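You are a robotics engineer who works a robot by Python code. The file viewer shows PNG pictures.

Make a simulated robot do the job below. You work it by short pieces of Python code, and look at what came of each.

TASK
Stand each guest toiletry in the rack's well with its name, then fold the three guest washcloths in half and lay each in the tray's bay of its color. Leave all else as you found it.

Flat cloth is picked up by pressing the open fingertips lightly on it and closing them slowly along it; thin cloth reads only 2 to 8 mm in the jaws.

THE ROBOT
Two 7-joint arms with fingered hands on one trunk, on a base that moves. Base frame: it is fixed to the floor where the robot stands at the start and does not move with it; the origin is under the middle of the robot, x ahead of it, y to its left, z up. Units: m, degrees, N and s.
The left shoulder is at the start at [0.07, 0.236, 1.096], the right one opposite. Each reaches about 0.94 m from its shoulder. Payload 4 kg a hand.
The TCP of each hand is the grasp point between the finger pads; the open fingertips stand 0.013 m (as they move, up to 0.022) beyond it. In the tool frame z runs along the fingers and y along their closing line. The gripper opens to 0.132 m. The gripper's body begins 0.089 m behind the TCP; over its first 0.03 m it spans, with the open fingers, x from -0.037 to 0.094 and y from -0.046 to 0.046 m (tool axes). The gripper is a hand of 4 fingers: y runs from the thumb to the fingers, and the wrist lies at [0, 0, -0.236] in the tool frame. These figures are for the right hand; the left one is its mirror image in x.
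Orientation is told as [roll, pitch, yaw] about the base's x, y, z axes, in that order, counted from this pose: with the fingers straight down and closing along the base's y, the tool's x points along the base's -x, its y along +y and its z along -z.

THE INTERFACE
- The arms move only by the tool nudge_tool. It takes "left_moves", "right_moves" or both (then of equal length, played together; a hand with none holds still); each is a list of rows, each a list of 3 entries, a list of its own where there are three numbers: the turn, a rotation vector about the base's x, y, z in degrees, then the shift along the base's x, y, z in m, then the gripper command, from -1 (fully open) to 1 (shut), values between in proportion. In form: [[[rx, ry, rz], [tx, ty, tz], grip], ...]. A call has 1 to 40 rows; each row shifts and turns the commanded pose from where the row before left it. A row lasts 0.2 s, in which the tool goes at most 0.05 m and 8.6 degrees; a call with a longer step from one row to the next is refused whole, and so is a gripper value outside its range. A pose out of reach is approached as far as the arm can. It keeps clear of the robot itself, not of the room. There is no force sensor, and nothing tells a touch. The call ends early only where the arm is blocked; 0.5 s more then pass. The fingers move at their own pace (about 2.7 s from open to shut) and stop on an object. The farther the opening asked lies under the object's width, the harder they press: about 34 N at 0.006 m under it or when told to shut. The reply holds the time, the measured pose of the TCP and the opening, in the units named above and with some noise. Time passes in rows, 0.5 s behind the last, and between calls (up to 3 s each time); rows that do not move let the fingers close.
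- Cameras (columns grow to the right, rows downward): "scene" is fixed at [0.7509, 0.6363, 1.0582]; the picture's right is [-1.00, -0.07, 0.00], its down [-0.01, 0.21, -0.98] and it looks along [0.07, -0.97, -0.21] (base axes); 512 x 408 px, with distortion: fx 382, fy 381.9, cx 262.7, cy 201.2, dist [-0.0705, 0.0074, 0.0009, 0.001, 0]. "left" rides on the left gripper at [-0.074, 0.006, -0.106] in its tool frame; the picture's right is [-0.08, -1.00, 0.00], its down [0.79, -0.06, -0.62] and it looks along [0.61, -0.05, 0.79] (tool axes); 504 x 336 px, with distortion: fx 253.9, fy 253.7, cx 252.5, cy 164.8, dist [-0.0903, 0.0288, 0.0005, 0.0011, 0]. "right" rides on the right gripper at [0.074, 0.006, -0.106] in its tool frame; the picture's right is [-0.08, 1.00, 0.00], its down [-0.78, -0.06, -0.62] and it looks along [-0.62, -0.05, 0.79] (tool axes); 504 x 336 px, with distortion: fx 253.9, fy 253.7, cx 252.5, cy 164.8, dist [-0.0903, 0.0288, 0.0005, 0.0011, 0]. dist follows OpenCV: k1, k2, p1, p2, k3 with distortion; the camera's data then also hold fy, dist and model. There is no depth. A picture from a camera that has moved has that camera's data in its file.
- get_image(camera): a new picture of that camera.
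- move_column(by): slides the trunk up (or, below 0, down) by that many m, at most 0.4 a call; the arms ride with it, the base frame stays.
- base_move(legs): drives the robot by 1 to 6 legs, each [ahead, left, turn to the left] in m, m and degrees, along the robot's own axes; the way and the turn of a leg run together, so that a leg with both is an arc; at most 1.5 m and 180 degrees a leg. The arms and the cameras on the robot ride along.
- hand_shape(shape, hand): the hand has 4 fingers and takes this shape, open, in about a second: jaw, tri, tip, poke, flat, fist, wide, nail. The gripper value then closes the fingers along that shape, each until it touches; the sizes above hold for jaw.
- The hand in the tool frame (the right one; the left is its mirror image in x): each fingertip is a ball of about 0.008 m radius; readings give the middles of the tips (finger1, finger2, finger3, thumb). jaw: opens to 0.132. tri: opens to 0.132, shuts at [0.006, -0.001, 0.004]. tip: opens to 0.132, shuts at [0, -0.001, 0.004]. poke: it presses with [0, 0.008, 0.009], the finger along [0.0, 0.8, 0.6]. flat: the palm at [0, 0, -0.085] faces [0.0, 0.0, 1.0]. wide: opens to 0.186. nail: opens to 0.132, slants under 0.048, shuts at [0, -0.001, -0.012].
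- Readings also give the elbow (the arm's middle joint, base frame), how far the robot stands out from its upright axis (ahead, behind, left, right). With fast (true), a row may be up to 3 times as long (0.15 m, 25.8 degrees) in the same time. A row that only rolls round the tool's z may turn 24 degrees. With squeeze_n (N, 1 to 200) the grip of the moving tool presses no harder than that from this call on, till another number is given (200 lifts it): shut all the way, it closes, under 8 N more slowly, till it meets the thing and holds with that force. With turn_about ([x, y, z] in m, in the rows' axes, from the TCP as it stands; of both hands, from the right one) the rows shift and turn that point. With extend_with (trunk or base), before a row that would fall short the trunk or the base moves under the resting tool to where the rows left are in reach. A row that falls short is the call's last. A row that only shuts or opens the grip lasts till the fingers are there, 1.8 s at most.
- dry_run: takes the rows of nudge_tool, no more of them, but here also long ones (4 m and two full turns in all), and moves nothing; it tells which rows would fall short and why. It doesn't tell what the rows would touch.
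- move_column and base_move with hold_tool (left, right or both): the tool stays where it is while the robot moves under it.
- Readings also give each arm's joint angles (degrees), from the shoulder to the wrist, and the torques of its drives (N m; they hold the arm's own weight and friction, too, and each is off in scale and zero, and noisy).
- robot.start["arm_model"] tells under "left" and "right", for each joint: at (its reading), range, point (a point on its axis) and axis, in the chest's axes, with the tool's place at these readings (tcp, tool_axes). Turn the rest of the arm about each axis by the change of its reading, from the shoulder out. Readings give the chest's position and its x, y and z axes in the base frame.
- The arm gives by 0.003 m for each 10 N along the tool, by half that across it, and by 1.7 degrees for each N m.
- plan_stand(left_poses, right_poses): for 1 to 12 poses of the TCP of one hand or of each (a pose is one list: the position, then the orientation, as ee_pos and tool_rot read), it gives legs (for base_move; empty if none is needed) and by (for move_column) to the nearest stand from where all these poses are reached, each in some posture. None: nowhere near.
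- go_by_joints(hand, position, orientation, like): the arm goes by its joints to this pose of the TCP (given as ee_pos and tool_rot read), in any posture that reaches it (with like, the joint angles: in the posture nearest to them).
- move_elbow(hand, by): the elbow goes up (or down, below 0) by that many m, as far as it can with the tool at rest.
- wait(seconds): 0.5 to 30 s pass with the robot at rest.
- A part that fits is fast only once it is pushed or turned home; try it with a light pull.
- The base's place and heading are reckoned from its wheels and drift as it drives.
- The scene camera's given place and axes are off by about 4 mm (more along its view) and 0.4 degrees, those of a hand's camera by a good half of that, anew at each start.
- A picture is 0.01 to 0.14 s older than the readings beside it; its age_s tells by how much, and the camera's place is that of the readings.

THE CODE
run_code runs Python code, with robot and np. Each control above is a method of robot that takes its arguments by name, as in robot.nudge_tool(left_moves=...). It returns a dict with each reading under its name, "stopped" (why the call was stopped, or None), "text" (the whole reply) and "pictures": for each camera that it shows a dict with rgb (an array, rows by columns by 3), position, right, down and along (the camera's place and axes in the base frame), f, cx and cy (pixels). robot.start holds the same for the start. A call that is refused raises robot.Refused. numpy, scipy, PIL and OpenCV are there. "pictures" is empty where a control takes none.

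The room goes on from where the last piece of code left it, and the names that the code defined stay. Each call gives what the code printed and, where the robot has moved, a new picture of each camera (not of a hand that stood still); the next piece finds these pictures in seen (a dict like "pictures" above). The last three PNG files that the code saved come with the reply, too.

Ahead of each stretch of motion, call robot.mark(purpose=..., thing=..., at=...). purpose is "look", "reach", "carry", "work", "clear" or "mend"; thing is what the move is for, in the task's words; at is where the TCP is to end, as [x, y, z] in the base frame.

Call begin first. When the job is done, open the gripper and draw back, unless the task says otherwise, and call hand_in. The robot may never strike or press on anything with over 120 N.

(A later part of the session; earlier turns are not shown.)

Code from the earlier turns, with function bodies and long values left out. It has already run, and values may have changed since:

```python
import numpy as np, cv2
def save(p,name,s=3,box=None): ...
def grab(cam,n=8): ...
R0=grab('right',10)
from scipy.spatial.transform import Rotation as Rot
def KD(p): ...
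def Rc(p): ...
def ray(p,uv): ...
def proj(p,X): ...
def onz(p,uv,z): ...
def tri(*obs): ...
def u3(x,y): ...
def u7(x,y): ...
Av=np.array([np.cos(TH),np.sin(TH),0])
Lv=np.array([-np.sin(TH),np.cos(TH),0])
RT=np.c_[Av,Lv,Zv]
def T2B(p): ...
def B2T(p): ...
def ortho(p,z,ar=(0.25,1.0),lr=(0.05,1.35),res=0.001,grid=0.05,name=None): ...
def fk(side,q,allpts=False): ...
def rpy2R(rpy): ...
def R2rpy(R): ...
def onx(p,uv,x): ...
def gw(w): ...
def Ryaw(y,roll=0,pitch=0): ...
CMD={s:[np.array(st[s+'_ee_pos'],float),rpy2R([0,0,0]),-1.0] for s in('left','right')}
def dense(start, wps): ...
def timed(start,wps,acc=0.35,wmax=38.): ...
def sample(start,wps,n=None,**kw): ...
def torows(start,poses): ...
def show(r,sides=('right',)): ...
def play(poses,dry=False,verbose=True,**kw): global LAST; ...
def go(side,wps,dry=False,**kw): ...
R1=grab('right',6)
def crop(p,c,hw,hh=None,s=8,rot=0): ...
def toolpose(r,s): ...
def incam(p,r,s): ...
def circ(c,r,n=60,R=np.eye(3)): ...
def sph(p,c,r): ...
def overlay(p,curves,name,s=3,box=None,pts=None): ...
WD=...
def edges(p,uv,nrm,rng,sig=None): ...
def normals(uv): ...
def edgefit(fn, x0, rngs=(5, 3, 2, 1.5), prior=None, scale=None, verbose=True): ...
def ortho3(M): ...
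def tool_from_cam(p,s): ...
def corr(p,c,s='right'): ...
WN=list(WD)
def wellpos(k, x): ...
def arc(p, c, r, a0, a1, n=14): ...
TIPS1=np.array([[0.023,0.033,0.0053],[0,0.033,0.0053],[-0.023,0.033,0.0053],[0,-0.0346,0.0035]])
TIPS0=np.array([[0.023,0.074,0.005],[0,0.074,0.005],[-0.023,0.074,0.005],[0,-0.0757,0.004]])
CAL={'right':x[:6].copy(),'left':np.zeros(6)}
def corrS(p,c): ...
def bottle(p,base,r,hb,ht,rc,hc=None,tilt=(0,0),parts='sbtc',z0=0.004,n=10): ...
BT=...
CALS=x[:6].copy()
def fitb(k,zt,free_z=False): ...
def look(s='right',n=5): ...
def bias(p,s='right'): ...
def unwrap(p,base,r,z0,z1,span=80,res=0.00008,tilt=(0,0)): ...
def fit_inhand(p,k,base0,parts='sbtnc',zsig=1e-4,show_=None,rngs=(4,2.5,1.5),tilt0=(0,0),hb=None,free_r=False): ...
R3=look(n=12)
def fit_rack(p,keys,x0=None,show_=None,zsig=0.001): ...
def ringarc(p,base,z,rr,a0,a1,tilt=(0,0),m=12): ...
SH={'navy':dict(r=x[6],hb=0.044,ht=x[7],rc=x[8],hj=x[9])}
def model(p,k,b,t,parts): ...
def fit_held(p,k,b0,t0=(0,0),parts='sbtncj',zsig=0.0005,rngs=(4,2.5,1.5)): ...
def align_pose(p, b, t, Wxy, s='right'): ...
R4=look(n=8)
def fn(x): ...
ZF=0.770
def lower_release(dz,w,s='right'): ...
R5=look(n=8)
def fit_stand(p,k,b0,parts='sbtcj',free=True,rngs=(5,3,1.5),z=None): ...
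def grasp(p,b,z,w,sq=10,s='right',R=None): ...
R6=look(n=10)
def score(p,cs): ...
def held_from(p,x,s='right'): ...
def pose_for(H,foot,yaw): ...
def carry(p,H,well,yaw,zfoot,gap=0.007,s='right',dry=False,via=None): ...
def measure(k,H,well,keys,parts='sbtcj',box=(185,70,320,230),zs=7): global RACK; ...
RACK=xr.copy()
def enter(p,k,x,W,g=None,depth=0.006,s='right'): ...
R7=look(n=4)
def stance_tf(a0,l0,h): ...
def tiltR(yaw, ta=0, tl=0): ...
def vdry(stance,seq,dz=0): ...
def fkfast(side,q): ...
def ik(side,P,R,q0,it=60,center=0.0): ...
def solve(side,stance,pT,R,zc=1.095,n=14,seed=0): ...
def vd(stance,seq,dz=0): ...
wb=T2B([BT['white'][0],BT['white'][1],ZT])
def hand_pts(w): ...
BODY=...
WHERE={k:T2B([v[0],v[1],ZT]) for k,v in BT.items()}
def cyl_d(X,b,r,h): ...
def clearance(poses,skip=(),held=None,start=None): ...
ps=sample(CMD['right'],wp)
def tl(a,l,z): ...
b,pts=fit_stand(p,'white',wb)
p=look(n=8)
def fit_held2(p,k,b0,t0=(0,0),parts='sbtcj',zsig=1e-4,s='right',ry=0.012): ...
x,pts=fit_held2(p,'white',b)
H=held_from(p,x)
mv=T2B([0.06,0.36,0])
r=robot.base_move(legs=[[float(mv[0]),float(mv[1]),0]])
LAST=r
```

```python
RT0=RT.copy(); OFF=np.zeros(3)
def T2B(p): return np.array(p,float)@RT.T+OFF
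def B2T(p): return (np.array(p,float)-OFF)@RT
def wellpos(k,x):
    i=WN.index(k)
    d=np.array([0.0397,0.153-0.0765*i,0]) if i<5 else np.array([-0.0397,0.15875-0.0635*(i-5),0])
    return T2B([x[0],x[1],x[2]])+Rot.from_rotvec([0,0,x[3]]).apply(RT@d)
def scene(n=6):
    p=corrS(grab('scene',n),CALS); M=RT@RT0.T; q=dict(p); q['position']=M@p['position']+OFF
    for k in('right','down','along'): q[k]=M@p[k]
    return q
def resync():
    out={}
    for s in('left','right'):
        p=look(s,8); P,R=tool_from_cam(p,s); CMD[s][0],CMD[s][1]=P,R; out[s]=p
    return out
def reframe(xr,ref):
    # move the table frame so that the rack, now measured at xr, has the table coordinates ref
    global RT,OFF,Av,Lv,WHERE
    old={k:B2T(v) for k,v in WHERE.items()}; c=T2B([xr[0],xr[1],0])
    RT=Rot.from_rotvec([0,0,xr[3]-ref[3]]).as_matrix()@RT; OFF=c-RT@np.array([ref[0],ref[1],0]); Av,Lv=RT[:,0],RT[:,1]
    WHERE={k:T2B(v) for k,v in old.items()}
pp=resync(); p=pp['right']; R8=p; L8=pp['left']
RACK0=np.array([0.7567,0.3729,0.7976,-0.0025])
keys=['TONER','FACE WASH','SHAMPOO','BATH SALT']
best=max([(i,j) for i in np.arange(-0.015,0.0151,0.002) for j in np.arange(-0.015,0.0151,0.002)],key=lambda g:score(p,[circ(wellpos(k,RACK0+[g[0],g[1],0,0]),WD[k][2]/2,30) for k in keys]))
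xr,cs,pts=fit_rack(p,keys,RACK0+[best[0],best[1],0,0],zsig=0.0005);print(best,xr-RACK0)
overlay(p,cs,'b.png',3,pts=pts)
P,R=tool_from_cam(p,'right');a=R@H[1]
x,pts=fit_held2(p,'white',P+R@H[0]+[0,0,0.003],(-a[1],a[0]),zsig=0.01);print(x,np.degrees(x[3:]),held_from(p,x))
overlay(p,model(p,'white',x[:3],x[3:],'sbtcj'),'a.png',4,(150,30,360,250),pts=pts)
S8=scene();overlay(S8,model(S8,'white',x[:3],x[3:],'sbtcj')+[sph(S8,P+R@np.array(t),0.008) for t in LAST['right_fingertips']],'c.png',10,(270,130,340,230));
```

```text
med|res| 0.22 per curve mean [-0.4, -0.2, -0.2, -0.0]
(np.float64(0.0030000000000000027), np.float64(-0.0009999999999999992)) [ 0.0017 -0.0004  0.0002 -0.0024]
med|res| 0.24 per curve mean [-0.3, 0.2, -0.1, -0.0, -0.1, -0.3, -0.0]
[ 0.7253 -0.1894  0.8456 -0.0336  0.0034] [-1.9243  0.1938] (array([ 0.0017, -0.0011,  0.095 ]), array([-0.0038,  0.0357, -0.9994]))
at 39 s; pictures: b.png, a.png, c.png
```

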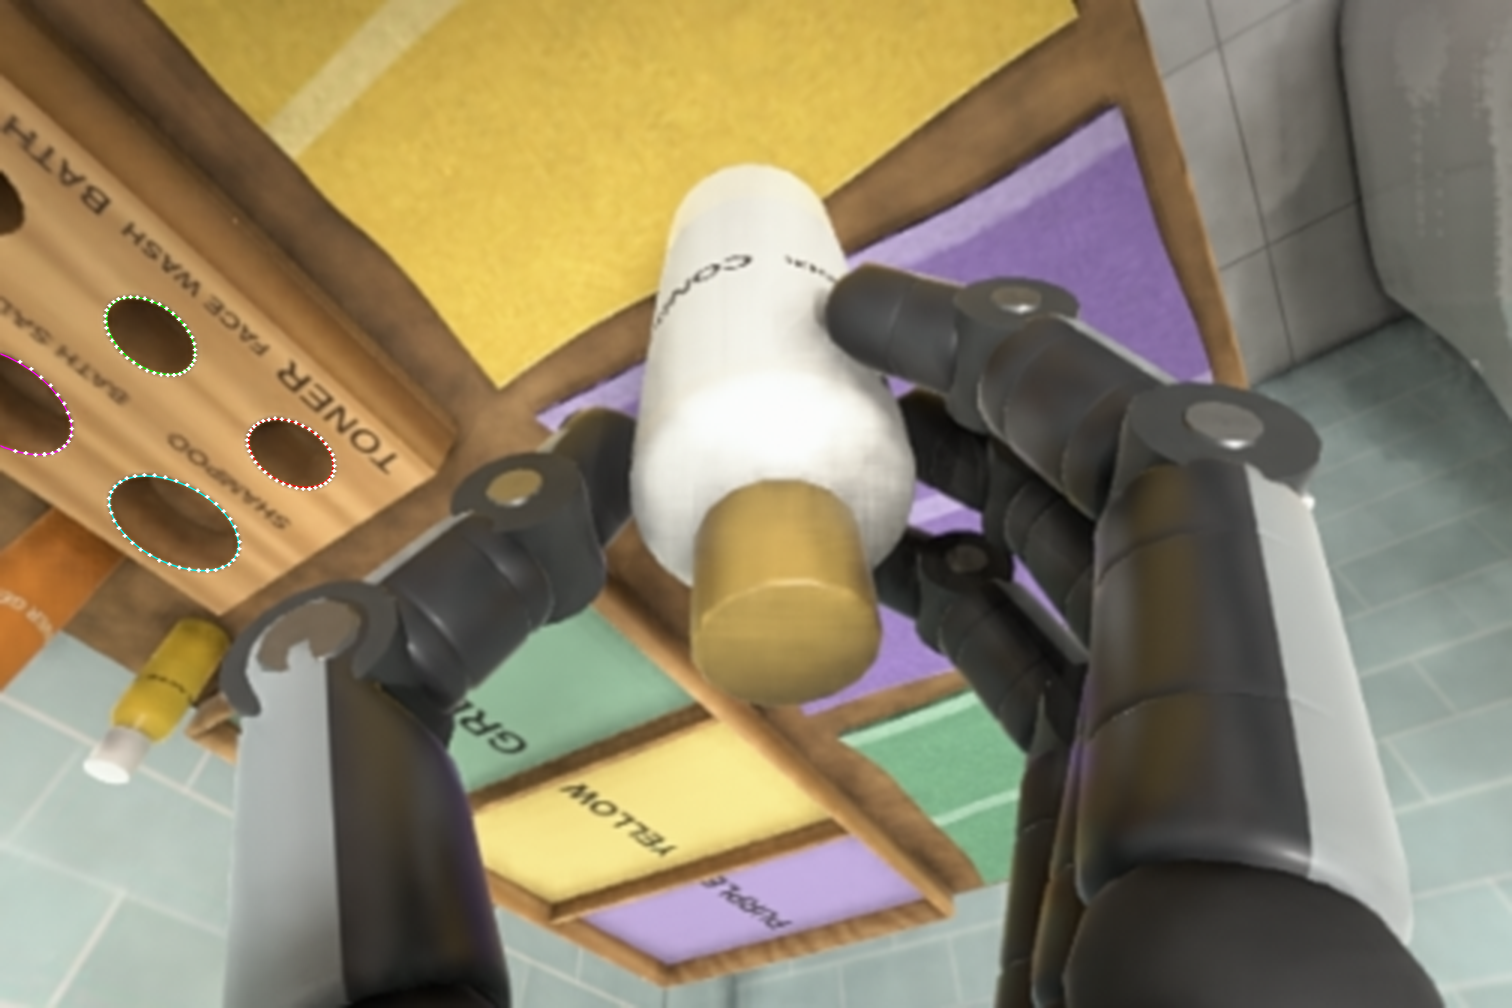

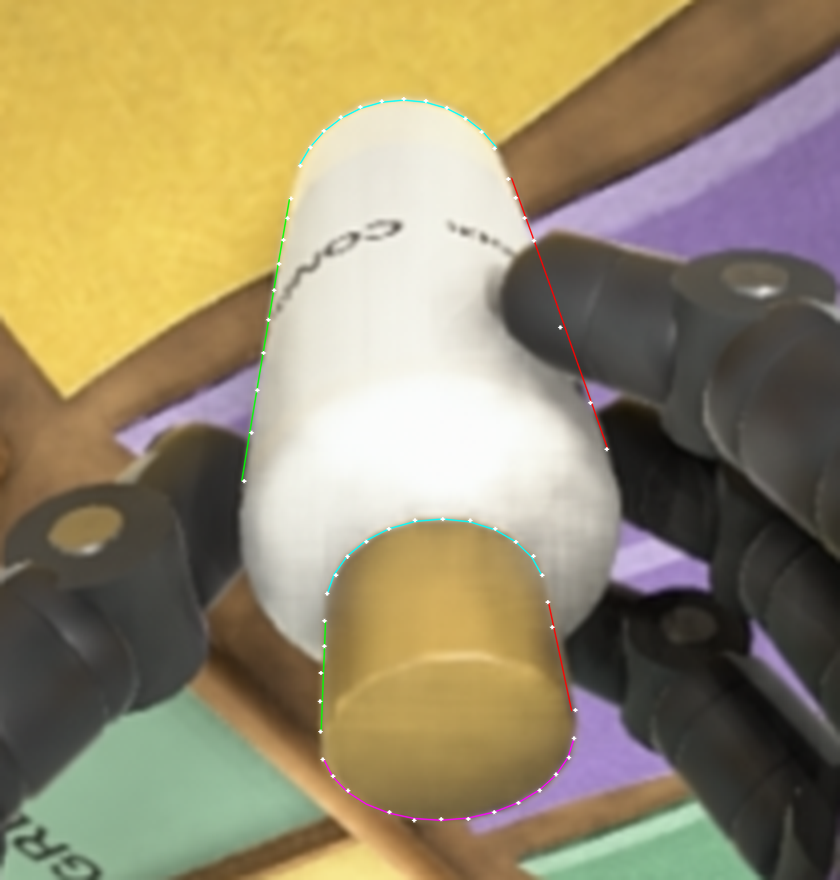

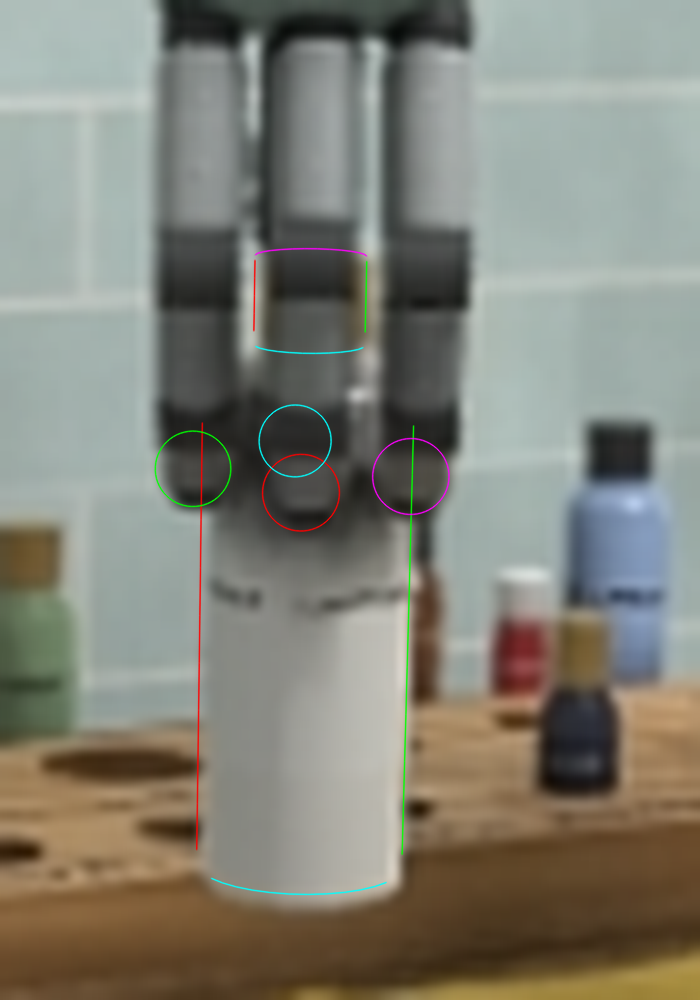

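```python
views=[(R0,WN),(R1,['PERFUME','SHOWER GEL','TONER']),(R3,['PERFUME','SHOWER GEL','LOTION','BATH SALT','SHAMPOO']),(R4,['PERFUME','SHOWER GEL','LOTION','BATH SALT','SHAMPOO']),(R5,['LIP BALM','BATH OIL','FACE WASH','BATH SALT','SHAMPOO']),(R6,['LIP BALM','LOTION','BATH OIL','FACE WASH']),(R7,['LIP BALM','LOTION','CONDITIONER','BATH SALT','SHAMPOO','FACE WASH','TONER'])]
GEO=np.array([0.0397,0.0765,0.0635,0.0])
def wellpos(k,x,g=None):
    g=GEO if g is None else g; i=WN.index(k)
    d=np.array([g[0],(2-i)*g[1],0]) if i<5 else np.array([-g[0],(7.5-i)*g[2]+g[3],0])
    return T2B([x[0],x[1],x[2]])+Rot.from_rotvec([0,0,x[3]]).apply(RT@d)
def fn(x):
    out=[]
    for pic,keys in views:
        c=corr(pic,x[:6])
        for k in keys: out.append((c,circ(wellpos(k,x[6:10],x[10:14]),x[15+WN.index(k)],24),1))
    for pic,T,rg in ((R1,TIPS1,[(120,270),(120,260),(120,250)]),(R0,TIPS0,[(170,280),(170,230),(180,260)])):
        c=corr(pic,x[:6]);P,R=tool_from_cam(c,'right')
        for t,g in zip(T,rg): out.append((c,arc(c,P+R@t,x[14],*g),0.7))
    return out
x0=np.r_[CAL['right'],RACK0,GEO,0.008,[WD[k][2]/2 for k in WN]]
xx,_=edgefit(fn,x0,rngs=(2.5,1.5),prior=lambda x:np.r_[x[:3]/0.002,x[3:6]/0.004]*0.5,verbose=True)
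print((xx*1000).round(2))
```

```text
med|res| 0.26 per curve mean [0.1, 0.1, 0.0, 0.2, 0.2, 0.1, 0.1, 0.1, 0.0, 0.1, 0.2, 0.2, 0.2, -0.1, -0.0, -0.1, 0.0, 0.1, -0.0, -0.9, -0.4, -0.1, -0.2, -0.2, -0.0, -0.3, -0.2, -0.1, -0.3, 0.6, -0.6, 0.9, 0.6, -0.1, -0.0, -0.1, 0.0, -0.0, -0.2, -0.2, 0.3, 0.2, 0.1, 0.0, -0.2, -0.1]
[  1.5   -0.76   2.46  -7.18  -5.87  -0.75 756.71 373.52 798.11  -3.12  39.41  77.02  64.     0.02   8.65  27.87  25.42  23.    20.92  19.21  17.07
  15.68  14.18  12.76  11.65  10.19]
at 39 s; pictures: none, as the robot has not moved
```

```python
def shifted(p,d): q=dict(p); q['position']=p['position']+d; return q
def fn(x):
    out=[]
    for j,(pic,keys) in enumerate(views):
        c=shifted(corr(pic,x[:6]),x[26+3*j:29+3*j])
        for k in keys: out.append((c,circ(wellpos(k,x[6:10],x[10:14]),x[15+WN.index(k)],16),1))
    for pic,T,rg in ((R1,TIPS1,[(120,270),(120,260),(120,250)]),(R0,TIPS0,[(170,280),(170,230),(180,260)])):
        c=corr(pic,x[:6]);P,R=tool_from_cam(c,'right')
        for t,g in zip(T,rg): out.append((c,arc(c,P+R@t,x[14],*g),0.7))
    return out
x2,_=edgefit(fn,np.r_[xx,np.zeros(21)],rngs=(2,1.5),prior=lambda x:np.r_[x[:3]/0.002,x[3:6]/0.004,x[26:]/0.0006]*0.6,verbose=True)
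print((x2*1000).round(2))
```

```text
med|res| 0.11 per curve mean [0.1, 0.1, 0.1, 0.2, 0.2, 0.1, 0.1, 0.2, 0.0, 0.2, 0.2, 0.2, 0.1, -0.0, -0.1, -0.0, 0.0, -0.1, 0.0, -0.0, -0.1, -0.1, -0.0, 0.0, 0.0, -0.0, -0.1, 0.0, 0.0, -0.0, 0.2, -0.0, 0.0, -0.0, -0.1, -0.1, 0.1, 0.0, -0.1, -0.1, -0.1, -0.0, 0.0, 0.1, -0.0, 0.1]
[  0.35   0.47   2.89  -5.56  -3.84  -1.39 755.92 374.27 797.3   -0.71  39.45  76.81  63.86   0.17   7.96  27.84  25.43  22.95  21.12  19.2   17.17
  15.84  14.38  12.76  11.74  10.17  -0.03   0.41   0.72   0.01   0.23  -0.09  -0.12   0.19   0.34  -0.65   0.6   -0.56  -0.71  -0.26  -0.63   1.1
  -0.71   0.68   0.41  -0.45  -0.46]
at 39 s; pictures: none, as the robot has not moved
```

```python
CAL['right']=x2[:6].copy();RACK0=x2[6:10].copy();GEO=x2[10:14].copy()
for i,k in enumerate(WN): WD[k]=(WD[k][0],WD[k][1],2*x2[15+i])
p=R8=corr(R8,CAL['right'])
xr,cs,pts=fit_rack(p,['TONER','FACE WASH','SHAMPOO','BATH SALT'],RACK0+[0.0015,0,0,0],zsig=0.0005);print(xr-RACK0)
xr[3]=RACK0[3]+0.5*(xr[3]-RACK0[3]);reframe(xr,RACK0);RACK=RACK0.copy()
def fit_shape_held(p,k,b0,t0,parts='sbtcj'):
    s=SH[k]
    def fn(x):
        s.update(r=x[4],ht=x[5],rc=x[6],hj=x[7]); return [(p,c,1) for c in model(p,k,[x[0],x[1],b0[2]],x[2:4],parts)]
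    x0=np.r_[b0[:2],t0,s['r'],s['ht'],s['rc'],s['hj']]
    x,pts=edgefit(fn,x0,rngs=(3,2,1.5),scale=[.001,.001,.01,.01]+[.001]*4,prior=lambda x:np.r_[(x[4:]-x0[4:])/[0.001,0.003,0.001,0.003],(x[2:4]-x0[2:4])/0.03]);fn(x)
    return np.r_[x[:2],b0[2],x[2:4]],pts
P,R=tool_from_cam(p,'right');SH['white'].update(ht=0.139,hj=0.120)
x,pts=fit_shape_held(p,'white',np.r_[x[0]+0.001,x[1],P[2]-0.098],x[3:5]);print(x,SH['white']);H=held_from(p,x);print(H)
def carry_path(p,H,well,yaw,zfoot,gap=0.007,s='right',via=None,lift=True):
    W=wellpos(well,RACK); Pt,Rt=pose_for(H,W+[0,0,gap],yaw); d=bias(p,s)[0]*[0.5,0.5,0.7]
    p0=CMD[s][0]; zc=zfoot+H[0][2]-d[2]
    wp=[dict(p=[p0[0],p0[1],zc],v=0.15,b=min(0.03,(zc-p0[2])*0.35))] if lift else []
    for v_ in via or []: wp.append(dict(p=np.r_[T2B([v_[0],v_[1],0])[:2],zc],b=0.06,**({'R':pose_for(H,W,v_[2])[1]} if len(v_)>2 else {})))
    wp+=[dict(p=np.r_[(Pt-d)[:2],zc],R=Rt,b=min(0.025,(zc-Pt[2])*0.45)),dict(p=Pt-d,v=0.08)]
    return sample(CMD[s],wp),list(Pt-[0,0,gap+0.027])
ps,at=carry_path(p,H,'CONDITIONER',22,0.845,lift=False,via=[(0.76,0.42,15)])
print(clearance(ps,held=('white',H)));r=play({'right':ps},dry=True)
```

```text
med|res| 0.15 per curve mean [-0.2, -0.1, -0.1, -0.1]
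[ 0.0029 -0.0009  0.0002 -0.0001]
med|res| 0.16 per curve mean [-0.1, 0.0, 0.0, 0.1, 0.4, -0.0, 0.0]
[ 0.7263 -0.1892  0.8426 -0.0354 -0.0044] {'r': np.float64(0.02244091019453086), 'hb': 0.1, 'ht': np.float64(0.13917774349632936), 'rc': np.float64(0.011931191289260783), 'hj': np.float64(0.12051505098906719)}
(array([ 0.0008, -0.0009,  0.098 ]), array([ 0.0041,  0.0375, -0.9993]))
{}
14 rows: every row is in reach
right fingertips at the last pose, as now bent (base frame): [[0.677, -0.521, 0.899], [0.695, -0.504, 0.897], [0.721, -0.507, 0.899], [0.716, -0.556, 0.898]]
at 39 s; pictures: scene
```

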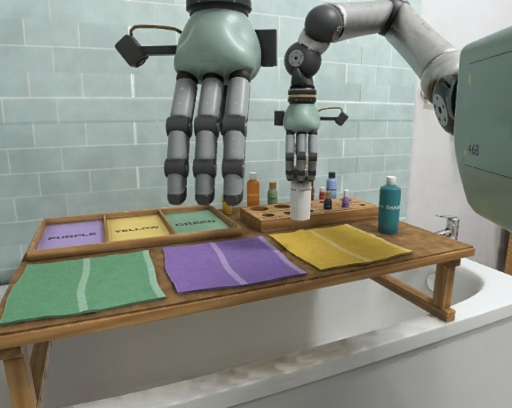

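```python
def measure(k,H,well,keys,parts='sbtcj',box=(175,50,330,240),zs=5):
    p=look(n=8); xr,cs,pts=fit_rack(p,keys,zsig=0.0007); print('rack d mm',((xr-RACK)*1000).round(1))
    W=wellpos(well,xr); P,R=tool_from_cam(p,'right'); a=R@H[1]
    x,pts2=fit_held2(p,k,P+R@H[0],(-a[1],a[0]),parts,zsig=0.0004,ry=0.008)
    print('foot-well mm',((x[:3]-W)*1000).round(1),'lean',np.degrees(x[3:]).round(1),'bias',bias(p))
    overlay(p,model(p,k,x[:3],x[3:],'sbtcj')+[circ(W,WD[well][2]/2)],'a.png',zs,box,pts=pts2)
    overlay(p,[circ(wellpos(q,xr),WD[q][2]/2) for q in keys],'b.png',2)
    return p,x,W,xr
robot.mark(purpose='carry',thing='conditioner',at=at)
r=play({'right':ps})
p,x,W,xr=measure('white',H,'CONDITIONER',['SHOWER GEL','SHAMPOO','BATH SALT'],box=(150,20,360,250),zs=4.5)
```

```text
t 42.5 stopped None
right pos [ 0.7085 -0.5326  0.9023] T [0.8    0.3765 0.9023] rot [2.1, 0.2, 21.6] w 0.034 err [ 0.002  -0.0009  0.    ] 
  q [-5.2, 126.3, -20.2, 90.2, -64.3, 37.8, -19.1] tau [9.85, 19.81, 5.36, -4.94, -0.07, 0.1, 0.09] elbow [0.4512, -0.4074, 1.2872] 
  tips [[0.0232, 0.0201, 0.0017], [0.0008, 0.0293, 0.005], [-0.0223, 0.0167, 0.0025], [-0.0008, -0.0256, 0.0029]]
med|res| 0.67 per curve mean [None, 0.3, 0.4]
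rack d mm [-0.1 -1.2 -0.1 -2.3]
med|res| 0.27 per curve mean [-0.1, -0.1, -0.0, 0.2, 0.3, -0.0, 0.1]
foot-well mm [ 1.8 -2.4  8.7] lean [0.5 1.1] bias (array([ 0.0022, -0.0035,  0.0016]), array([ 0.2222,  0.0805, -0.2352]))
at 43 s; pictures: scene, right, a.png, b.png
```

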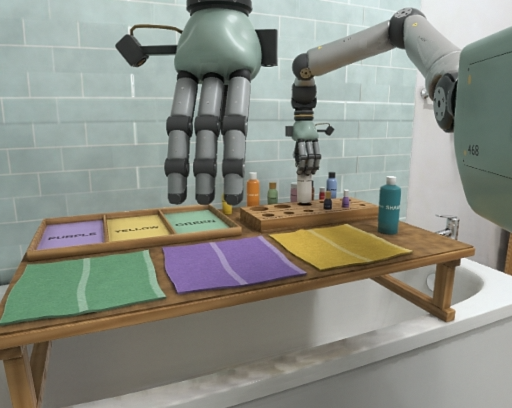

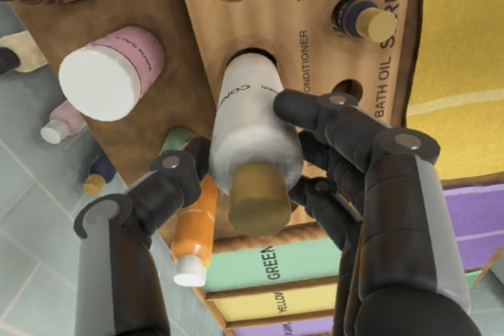

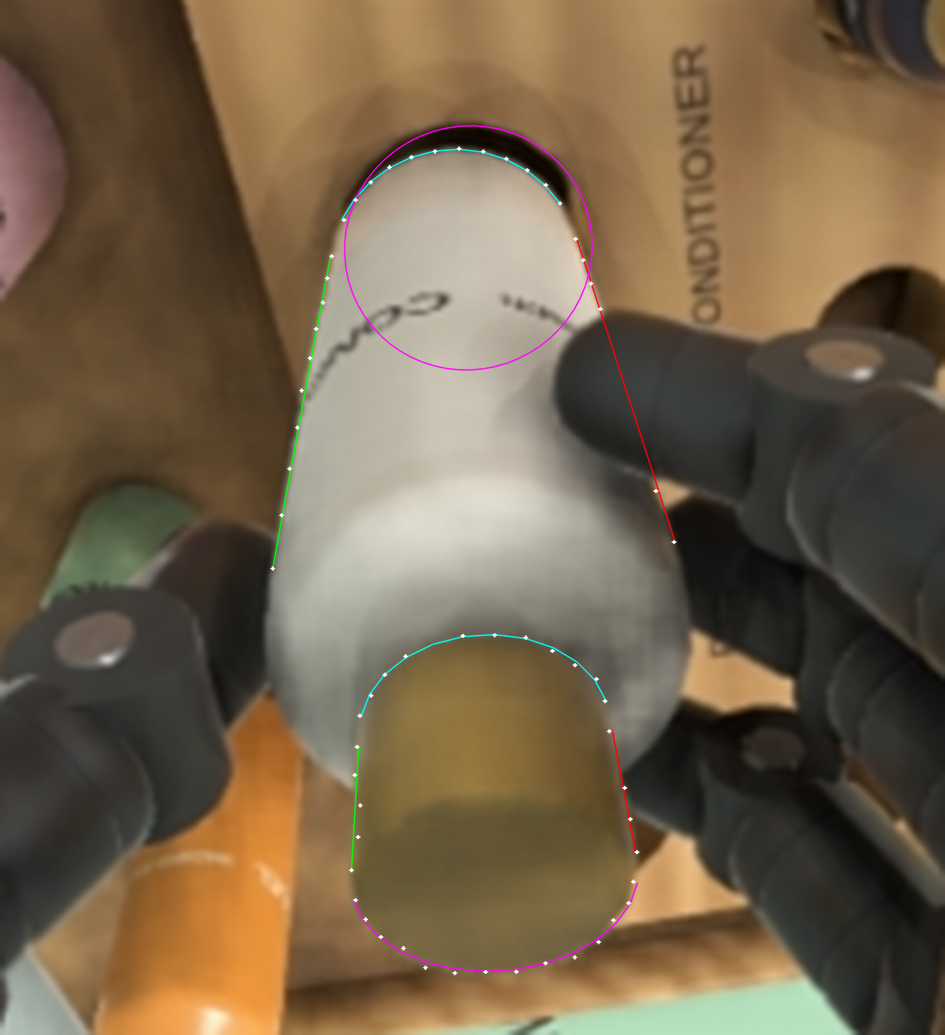

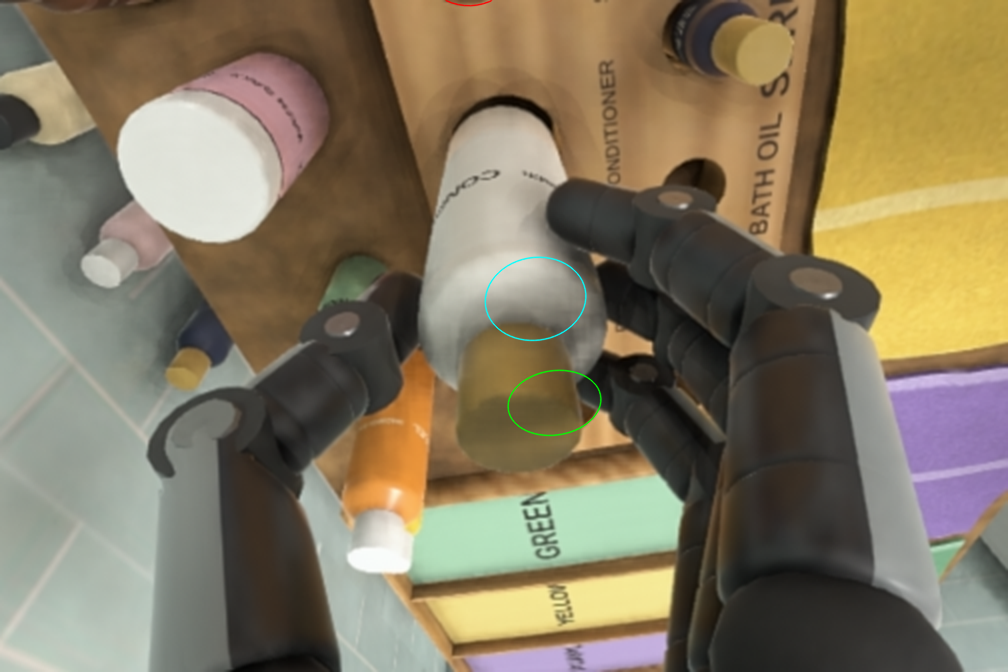

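```python
def visible(p,X,held=None,w=None,s='right',skip=()):
    P,R=tool_from_cam(p,s); hp=hand_pts(w if w is not None else LAST[s+'_grip_width']); hp=hp[hp[:,0]<0.036]
    if s=='left': hp=hp*[-1,1,1,1]
    C=P+hp[:,:3]@R.T; o=p['position']; D=X-o; L=np.linalg.norm(D,axis=1); D=D/L[:,None]
    t=np.clip((C-o)@D.T,0.02,L[None,:]); dist=np.linalg.norm(C[:,None,:]-o-t[...,None]*D[None],axis=2)
    ok=(dist>hp[:,3:4]+0.004).all(0)
    S=(X[:,None,:]-D[:,None,:]*np.arange(0.0,0.16,0.002)[None,:,None]).reshape(-1,3)
    B=dict(WHERE)
    if held: B[held[0]]=held[1]
    for k,b in B.items():
        if k in skip: continue
        d=np.minimum(cyl_d(S,b,BT[k][2],BODY[k]),cyl_d(S,b,BT[k][5],BT[k][4])); d=np.where(S[:,2]<b[2],1,d)
        ok&=d.reshape(len(X),-1).min(1)>(0.0008 if held and k==held[0] else 0.003)
    uv=proj(p,X); ok&=(uv[:,0]>4)&(uv[:,0]<499)&(uv[:,1]>4)&(uv[:,1]<331)&(D@p['along']>0.5)
    return ok
def fit_rack_vis(p,held=None,target=None,x0=None,zsig=0.0007,rngs=(4,2.5,1.5)):
    x0=RACK.copy() if x0 is None else x0; segs=[]
    for k in WN:
        ok=visible(p,circ(wellpos(k,x0),WD[k][2]/2,61),held); idx=np.where(ok)[0]
        for g in np.split(idx,np.where(np.diff(idx)>1)[0]+1):
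            if len(g)>=5: segs.append((k,g))
    fn=lambda x:[(p,circ(wellpos(k,x),WD[k][2]/2,61)[g],2 if k==target else 1) for k,g in segs]
    x,pts=edgefit(fn,x0,rngs=rngs,scale=[.001,.001,.001,.005],prior=lambda x:np.r_[(x[2]-x0[2])/zsig,(x[3]-x0[3])/0.003])
    print([(k,len(g)) for k,g in segs])
    return x,[c for _,c,_ in fn(x)],pts
def measure(k,H,well,parts='sbtcj',box=(175,50,330,240),zs=5,p=None):
    p=p or look(n=8); P,R=tool_from_cam(p,'right'); a=R@H[1]
    x,pts2=fit_held2(p,k,P+R@H[0],(-a[1],a[0]),parts,zsig=0.0004,ry=0.008)
    xr,cs,pts=fit_rack_vis(p,(k,x[:3]),well); print('rack d mm',((xr-RACK)*1000).round(1))
    W=wellpos(well,xr)
    print('foot-well mm',((x[:3]-W)*1000).round(1),'lean',np.degrees(x[3:]).round(1),'bias',bias(p))
    overlay(p,model(p,k,x[:3],x[3:],'sbtcj')+[circ(W,WD[well][2]/2)],'a.png',zs,box,pts=pts2)
    overlay(p,cs,'b.png',2)
    return p,x,W,xr
p,x,W,xr=measure('white',H,'CONDITIONER',box=(190,25,400,135),zs=8,p=p)
```

```text
med|res| 0.27 per curve mean [-0.1, -0.1, -0.0, 0.2, 0.3, -0.0, 0.1]
med|res| 0.17 per curve mean [-0.6, 1.2, -0.0, 0.1]
[('SHAMPOO', 12), ('SHAMPOO', 20), ('CONDITIONER', 22), ('BATH OIL', 21)]
rack d mm [ 0.9 -1.8  0.5 -0.2]
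foot-well mm [ 1.8 -1.3  8.1] lean [0.5 1.1] bias (array([ 0.0022, -0.0035,  0.0016]), array([ 0.2222,  0.0805, -0.2352]))
at 43 s; pictures: a.png, b.png
```

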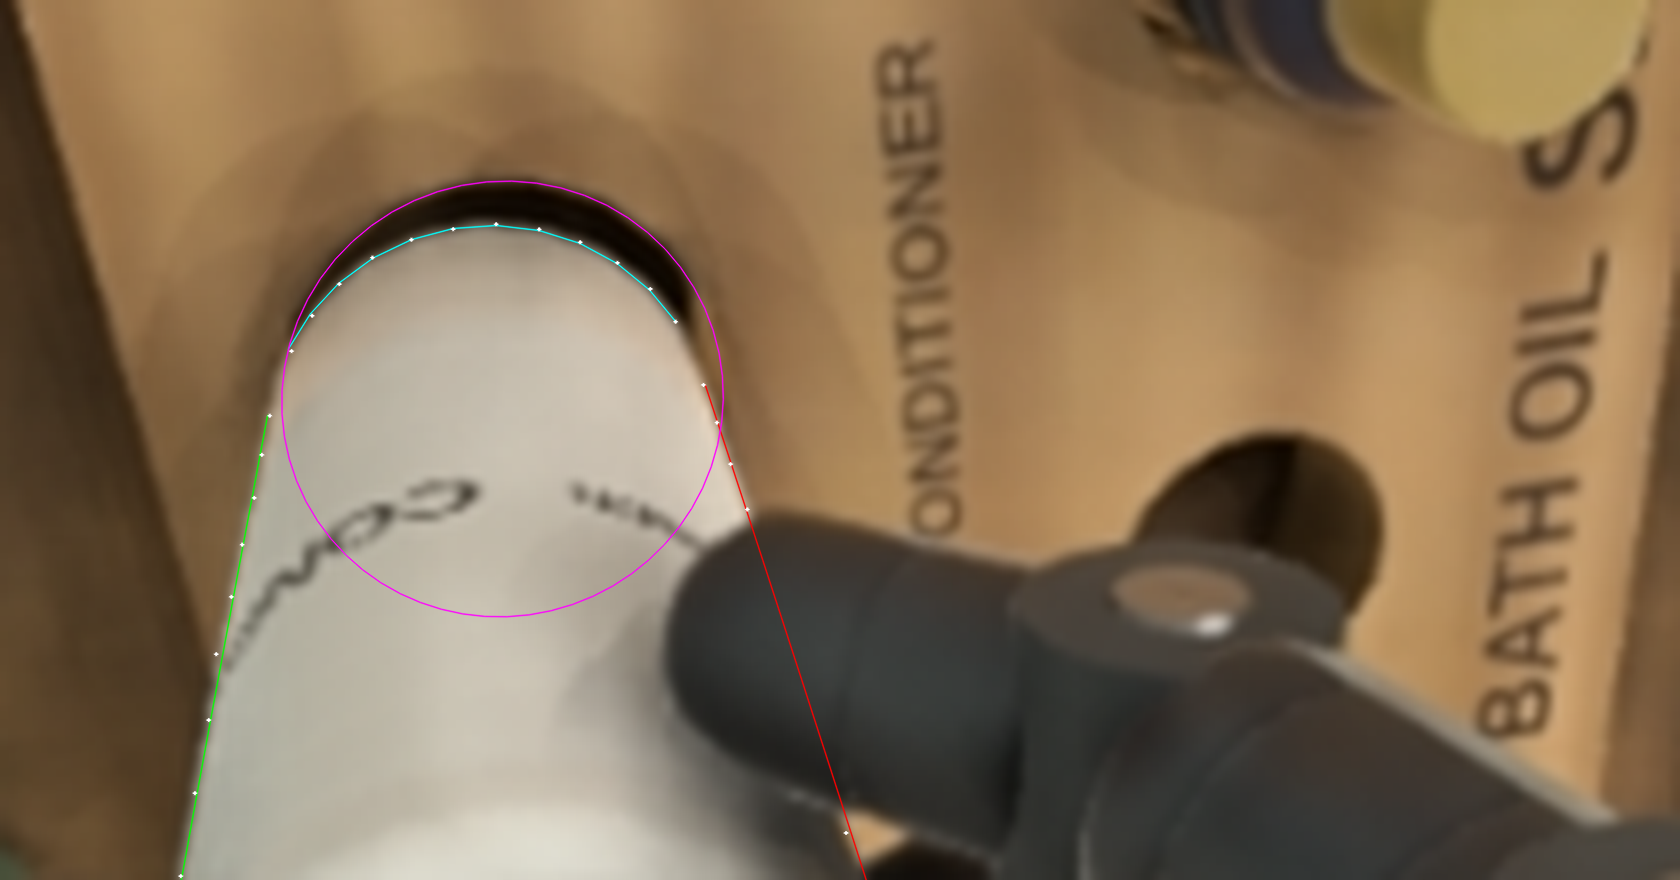

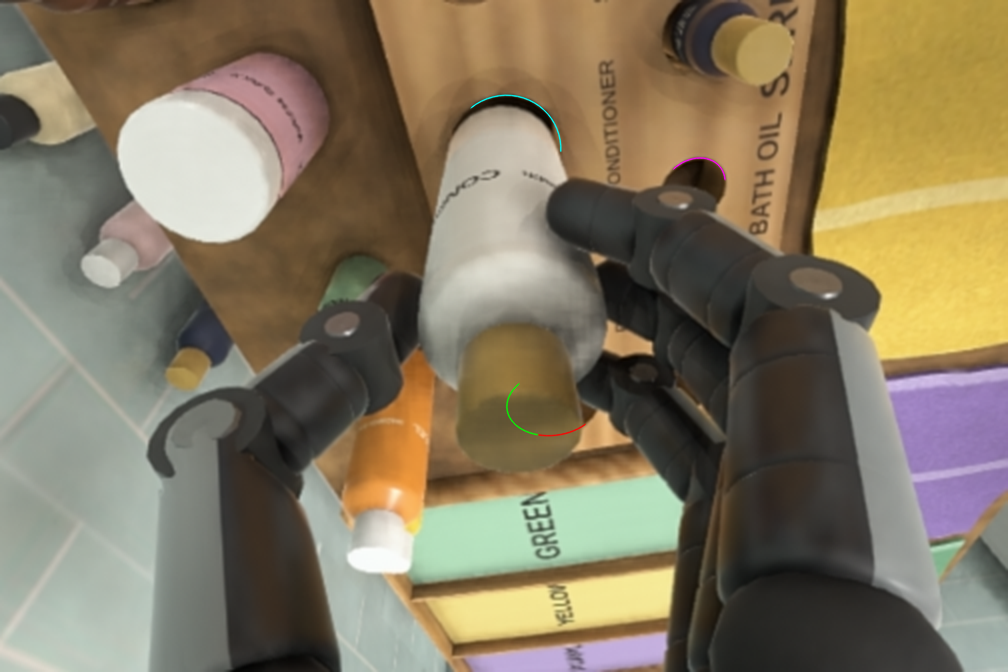

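```python
def visible(p,X,held=None,w=None,s='right',skip=()):
    P,R=tool_from_cam(p,s); hp=hand_pts(w if w is not None else LAST[s+'_grip_width']); hp=hp[hp[:,0]<0.036]
    if s=='left': hp=hp*[-1,1,1,1]
    C=P+hp[:,:3]@R.T; o=p['position']; D=X-o; L=np.linalg.norm(D,axis=1); D=D/L[:,None]
    t=np.clip((C-o)@D.T,0.02,L[None,:]); dist=np.linalg.norm(C[:,None,:]-o-t[...,None]*D[None],axis=2)
    ok=(dist>hp[:,3:4]+0.003).all(0)
    S=(X[:,None,:]-D[:,None,:]*(L[:,None]*np.linspace(0,0.85,140)[None,:])[...,None]).reshape(-1,3)
    B=dict(WHERE)
    if held: B[held[0]]=held[1]
    for k,b in B.items():
        if k in skip: continue
        d=np.minimum(cyl_d(S,b,BT[k][2],BODY[k]+0.003),cyl_d(S,b,BT[k][5],BT[k][4]+0.003)); d=np.where(S[:,2]<b[2],1,d).reshape(len(X),-1)
        if held and k==held[0]: ok&=(d-0.0008-np.clip(S[:,2].reshape(len(X),-1)-b[2]-0.03,0,1)*0.06).min(1)>0
        else: ok&=d.min(1)>0.003
    uv=proj(p,X); ok&=(uv[:,0]>4)&(uv[:,0]<499)&(uv[:,1]>4)&(uv[:,1]<331)&(D@p['along']>0.5)
    return ok
xr,cs,pts=fit_rack_vis(p,('white',x[:3]),'CONDITIONER');W=wellpos('CONDITIONER',xr);print((xr-RACK)*1000,(x[:3]-W)*1000)
q=dict(p);q['rgb']=(255*(p['rgbf']/255)**0.6).astype(np.uint8)
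overlay(q,[circ(W,WD['CONDITIONER'][2]/2),circ(wellpos('BATH OIL',xr),WD['BATH OIL'][2]/2)],'a.png',10,(210,35,375,115),pts=pts);
```

```text
med|res| 0.16 per curve mean [-0.0, 0.1]
[('CONDITIONER', 22), ('BATH OIL', 24)]
[ 0.8878 -1.8238  0.4761 -0.3425] [ 1.8337 -1.2845  8.1392]
at 43 s; pictures: a.png
```

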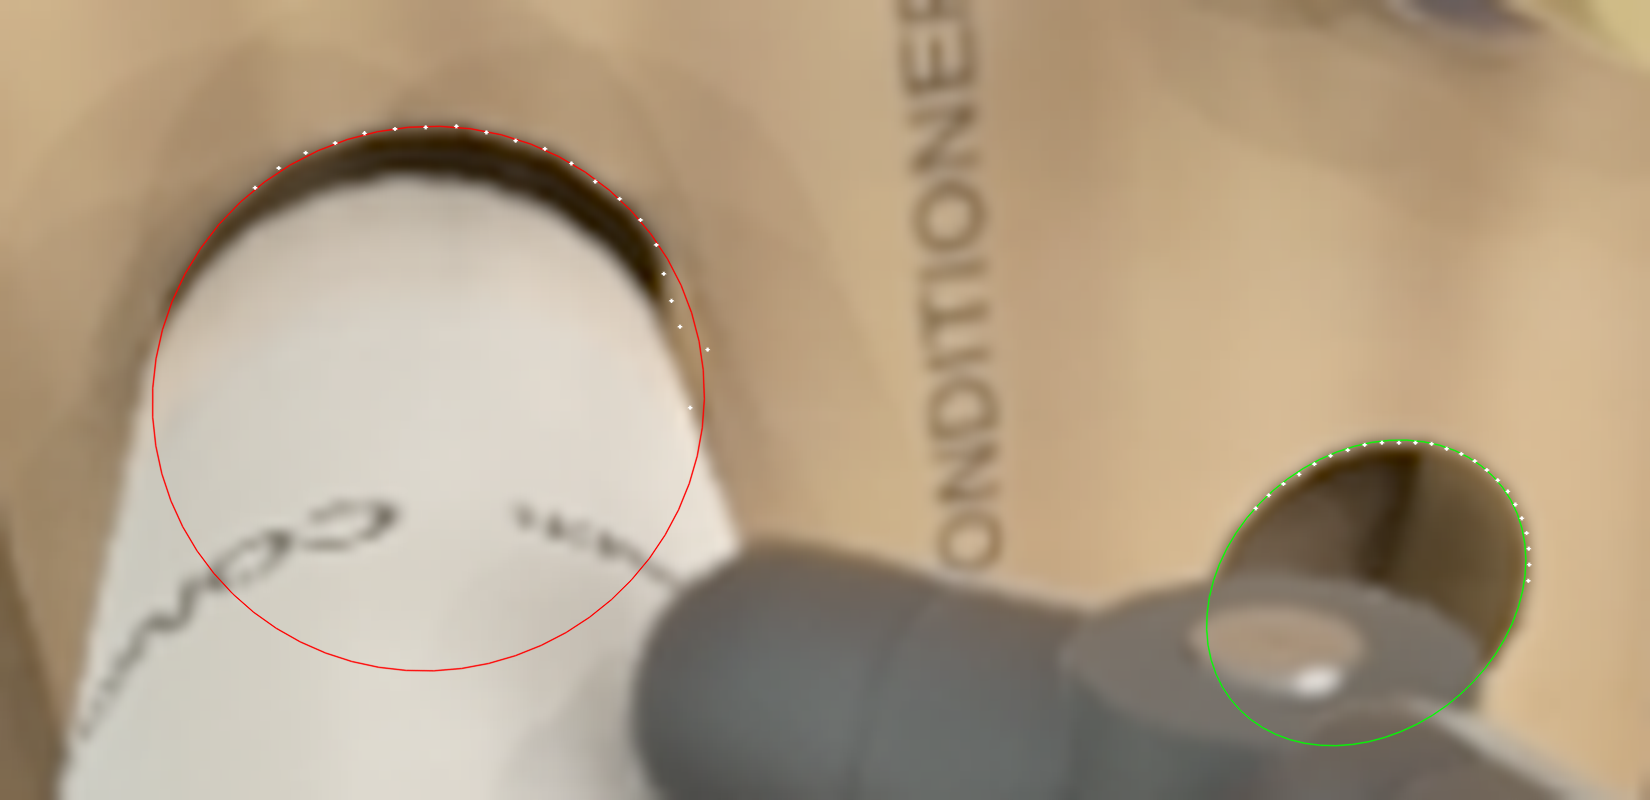

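```python
W=W+np.array([0.37,-0.93,0])*0.0005
def enter(p,k,x,W,depth=0.006,s='right',box=(150,30,360,260),zs=3.5):
    Pn,Rn=align_pose(p,x[:3],x[3:],W); g=CMD[s][2]; gap=x[2]-W[2]
    zs_=[0.0007,0.0015]+list(np.linspace(0.0015,gap+depth,max(3,int(np.ceil((gap+depth)/0.0035)))+1)[1:])
    play({s:[[Pn+[0,0,-z],Rn,g] for z in zs_]},verbose=False)
    q=look(n=6); H=held_from(p,x); P,R=tool_from_cam(q,s); a=R@H[1]; b=P+R@H[0]
    top0=proj(p,x[:3]+Rot.from_rotvec([x[3],x[4],0]).apply([0,0,SH[k]['ht']]))
    y,pts=fit_held2(q,k,b,(-a[1],a[0]),'stcj',ry=0.005)
    top1=proj(q,y[:3]+Rot.from_rotvec([y[3],y[4],0]).apply([0,0,SH[k]['ht']]))
    print('cap moved px',(top1-top0).round(1),'foot-well mm',((b-W)*1000).round(1),'lean',np.degrees(y[3:]).round(1),'tau',LAST[s+'_joint torques'],'bias',bias(q))
    overlay(q,model(q,k,y[:3],y[3:],'stcj')+[circ(W,SH[k]['r']+0.001)],'a.png',zs,box,pts=pts)
    return q,b,top1-top0
q,b,mv=enter(p,'white',x,W)
if abs(mv[1])<2.0 and b[2]-W[2]<-0.004:
    r=lower_release(b[2]-ZF-0.0005,0.062);show(r)
```

```text
med|res| 0.29 per curve mean [-0.0, -0.0, -0.0, -0.0, -0.3, 0.1]
cap moved px [ 0.7 -0.4] foot-well mm [-3.1  2.  -8.1] lean [-0.3 -0.4] tau [9.25, 19.1, 5.43, -4.18, 0.06, 0.2, 0.1] bias (array([-0.0005, -0.0014, -0.0005]), array([ 0.1863,  0.2885, -0.311 ]))
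t 46.6 stopped None
right pos [ 0.7028 -0.5291  0.8686] T [0.7942 0.3731 0.8686] rot [1.3, -0.4, 21.7] w 0.0618 err [-0.0002  0.0009 -0.0004] 
  q [-2.2, 122.5, -22.8, 93.8, -62.1, 32.2, -16.9] tau [8.27, 19.08, 5.32, -4.34, 0.05, 0.05, 0.07] elbow [0.4423, -0.421, 1.2683] 
  tips [[0.0229, 0.0378, 0.0055], [-0.0012, 0.0411, 0.0062], [-0.0225, 0.0394, 0.0044], [0.0, -0.0396, 0.0043]]
at 47 s; pictures: scene, right, a.png
```

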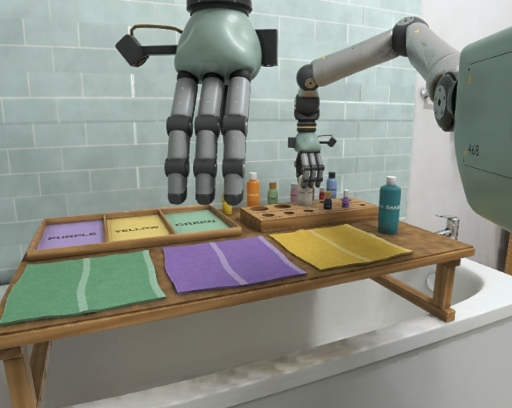

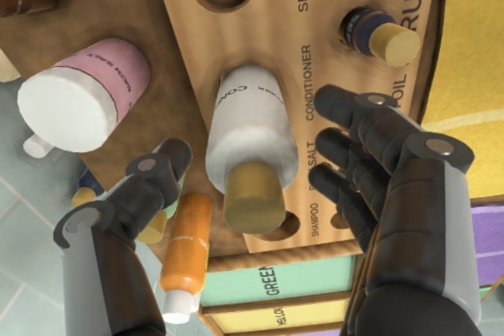

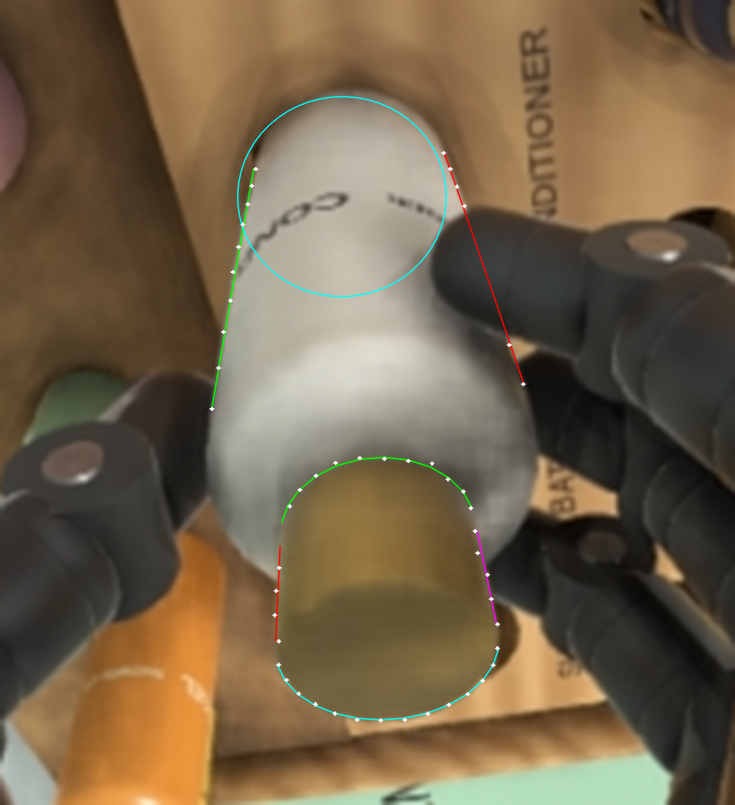

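```python
WHERE['white']=wellpos('CONDITIONER',RACK)*[1,1,0]+[0,0,ZF];BT['white'][4]=0.139
DEST={'red':'LIP BALM','brown':'BATH OIL','green':'TONER','yellow':'FACE WASH','pink':'BATH SALT','blue':'LOTION','orange':'SHOWER GEL','teal':'SHAMPOO'}
GZ={'red':0.813,'brown':0.811,'green':0.819,'yellow':0.814,'pink':0.822,'blue':0.842,'orange':0.852,'teal':0.868}
for k in DEST: BT[k][2]=WD[DEST[k]][2]/2-0.001
def clr(k,b,z,yaw,where,extra=0.017):
    hp=hand_pts(2*BT[k][2]+extra); X=np.r_[b[:2],z]+hp[:,:3]@Ryaw(yaw).T; m=1
    for j,c in where.items():
        if j!=k: m=min(m,(np.minimum(cyl_d(X,c,BT[j][2],BODY[j]),cyl_d(X,c,BT[j][5],BT[j][4]))-hp[:,3]).min())
    return m
def dest(k): return wellpos(DEST[k],RACK)*[1,1,0]+[0,0,ZF]
yaws=np.arange(-62,119,10)
def table(order):
    w=dict(WHERE); print('yaw   ',' '.join('%3d'%y for y in yaws))
    for k in order:
        print('%-6s'%k,' '.join('%3d'%min(99,1000*clr(k,w[k],GZ[k],y,w)) for y in yaws),'pick'); w[k]=dest(k)
        print('      ',' '.join('%3d'%min(99,1000*clr(k,w[k],GZ[k]+0.008,y,w,0.014)) for y in yaws),'place')
table(['green','yellow','pink','red','brown','blue','orange','teal'])
print();table(['green','yellow','red','brown','pink','blue','orange','teal'])
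print();table(['yellow','green','brown','red','pink','blue','orange','teal'])
```

```text
yaw    -62 -52 -42 -32 -22 -12  -2   8  18  28  38  48  58  68  78  88  98 108 118
green   -9  -8 -12 -14 -11  -3   4  11  18  24  27  26  23  21  12   3  -5 -11 -15 pick
        96  91  89  89  91  95  90  86  84  84  77  73  72  72  75  81  75  74  73 place
yellow   3  10  19  27  24  16  12  12  12  12  15  10   4   0   0   3   5   5   1 pick
        -5  -4  -8  -9  -7  -1   6  12  18  24  31  29  23  20  13   6   0  -5  -8 place
pink     9   3   0   1   6  14  20  22  22  18  17  20  15  12  12  10   3  -2  -4 pick
       -13 -10  -3   4   7   4   6  10   9   7   4   6  10   1  -5 -10 -10  -5  -5 place
red     -2 -10 -13 -14 -12  -5   3   8   2  -3  -6  -4   1   7   5  -1  -8 -14 -15 pick
         6   7   2   0   1   6  11  16  21  27  32  33  32  27  21  14   8   3   1 place
brown    2  10  19  28  30  26  26  26  20  14   6   0  -6  -7  -4  -1  -2  -4  -7 pick
        -3  -1  -6  -7  -5   0  -1  -2   0   6  11   7   6   5   0  -2   0  -4  -7 place
blue    99  99  99  99  99  99  99  99  99  99  99  99  99  99  99  99  99  99  99 pick
        42  37  34  30  25  21  20  21  24  26  26  23  20  20  22  25  31  37  44 place
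orange  57  64  66  58  51  44  38  32  27  25  24  27  29  28  25  24  26  30  35 pick
        -3  -3  -8  -8  -4   2  10  18  23  26  28  22  15   9   4   2   1  -3  -4 place
teal    83  90  97  90  83  76  70  65  62  60  61  63  67  73  80  85  91  97  91 pick
        10  10  13  17  16  12  11  14  17  17  14  12  12  11   8   8   8  10  10 place

yaw    -62 -52 -42 -32 -22 -12  -2   8  18  28  38  48  58  68  78  88  98 108 118
green   -9  -8 -12 -14 -11  -3   4  11  18  24  27  26  23  21  12   3  -5 -11 -15 pick
        96  91  89  89  91  95  90  86  84  84  77  73  72  72  75  81  75  74  73 place
yellow   3  10  19  27  24  16  12  12  12  12  15  10   4   0   0   3   5   5   1 pick
        -5  -4  -8  -9  -7  -1   6  12  18  24  31  29  23  20  13   6   0  -5  -8 place
red     -2 -10 -13 -14 -12  -5   3   8   2  -3  -6  -4   1   7   5  -1  -8 -14 -15 pick
         6   7   2   0   1   6  11  16  21  27  32  33  32  27  21  14   8   3   1 place
brown  -13  -9  -8  -7 -11 -14 -12  -6   0   8   6   0  -6  -7  -4  -1  -2  -4  -7 pick
        -3  -1  -6  -7  -5   0  -1  -2   0   6  14  16  11   5   0  -2   0  -4  -7 place
pink     9  15  26  22  18  17  20  22  22  18  17  20  25  33  41  46  47  50  50 pick
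       -13 -10  -3   4   7   4   6  10   9   7   4   6  10   1  -5 -10 -10  -5  -5 place
blue    99  99  99  99  99  99  99  99  99  99  99  99  99  99  99  99  99  99  99 pick
        42  37  34  30  25  21  20  21  24  26  26  23  20  20  22  25  31  37  44 place
orange  57  64  66  58  51  44  38  32  27  25  24  27  29  28  25  24  26  30  35 pick
        -3  -3  -8  -8  -4   2  10  18  23  26  28  22  15   9   4   2   1  -3  -4 place
teal    83  90  97  90  83  76  70  65  62  60  61  63  67  73  80  85  91  97  91 pick
        10  10  13  17  16  12  11  14  17  17  14  12  12  11   8   8   8  10  10 place

yaw    -62 -52 -42 -32 -22 -12  -2   8  18  28  38  48  58  68  78  88  98 108 118
yellow   3  10  19  27  24  16  12  12  12  12  15  10   4   0   0   3   5   5   1 pick
        54  46  40  36  35  37  41  47  55  51  39  29  23  21  20  23  31  41  41 place
green   -9  -8 -12 -14 -11  -3   4  11  18  24  27  26  23  21  12   3  -5 -11 -15 pick
        -6  -4   2   9  16  23  30  36  33  27  20  13   7   1  -4  -8  -7  -1  -3 place
brown  -13  -9  -8  -7 -11 -14 -12  -9  -7  -1  -4  -2  -6  -9  -5  -1  -2  -4  -7 pick
        -3  -1  -6  -7  -5   0  -1  -2   0   6  14  16  11   5   0  -2   0  -4  -7 place
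red     -2 -10 -13 -14 -12  -5   3  11  18  25  28  22  16  10   5  -1  -8 -14 -15 pick
         6   7   2   0   1   6  11  16  21  27  32  33  32  27  21  14   8   3   1 place
pink     9  15  26  22  18  17  20  22  22  18  17  20  25  33  41  46  47  50  50 pick
       -13 -10  -3   4   7   4   6  10   9   7   4   6  10   1  -5 -10 -10  -5  -5 place
blue    99  99  99  99  99  99  99  99  99  99  99  99  99  99  99  99  99  99  99 pick
        42  37  34  30  25  21  20  21  24  26  26  23  20  20  22  25  31  37  44 place
orange  57  64  66  58  51  44  38  32  27  25  24  27  29  28  25  24  26  30  35 pick
        -3  -3  -8  -8  -4   2  10  18  23  26  28  22  15   9   4   2   1  -3  -4 place
teal    83  90  97  90  83  76  70  65  62  60  61  63  67  73  80  85  91  97  91 pick
        10  10  13  17  16  12  11  14  17  17  14  12  12  11   8   8   8  10  10 place
at 47 s; pictures: none, as the robot has not moved
```

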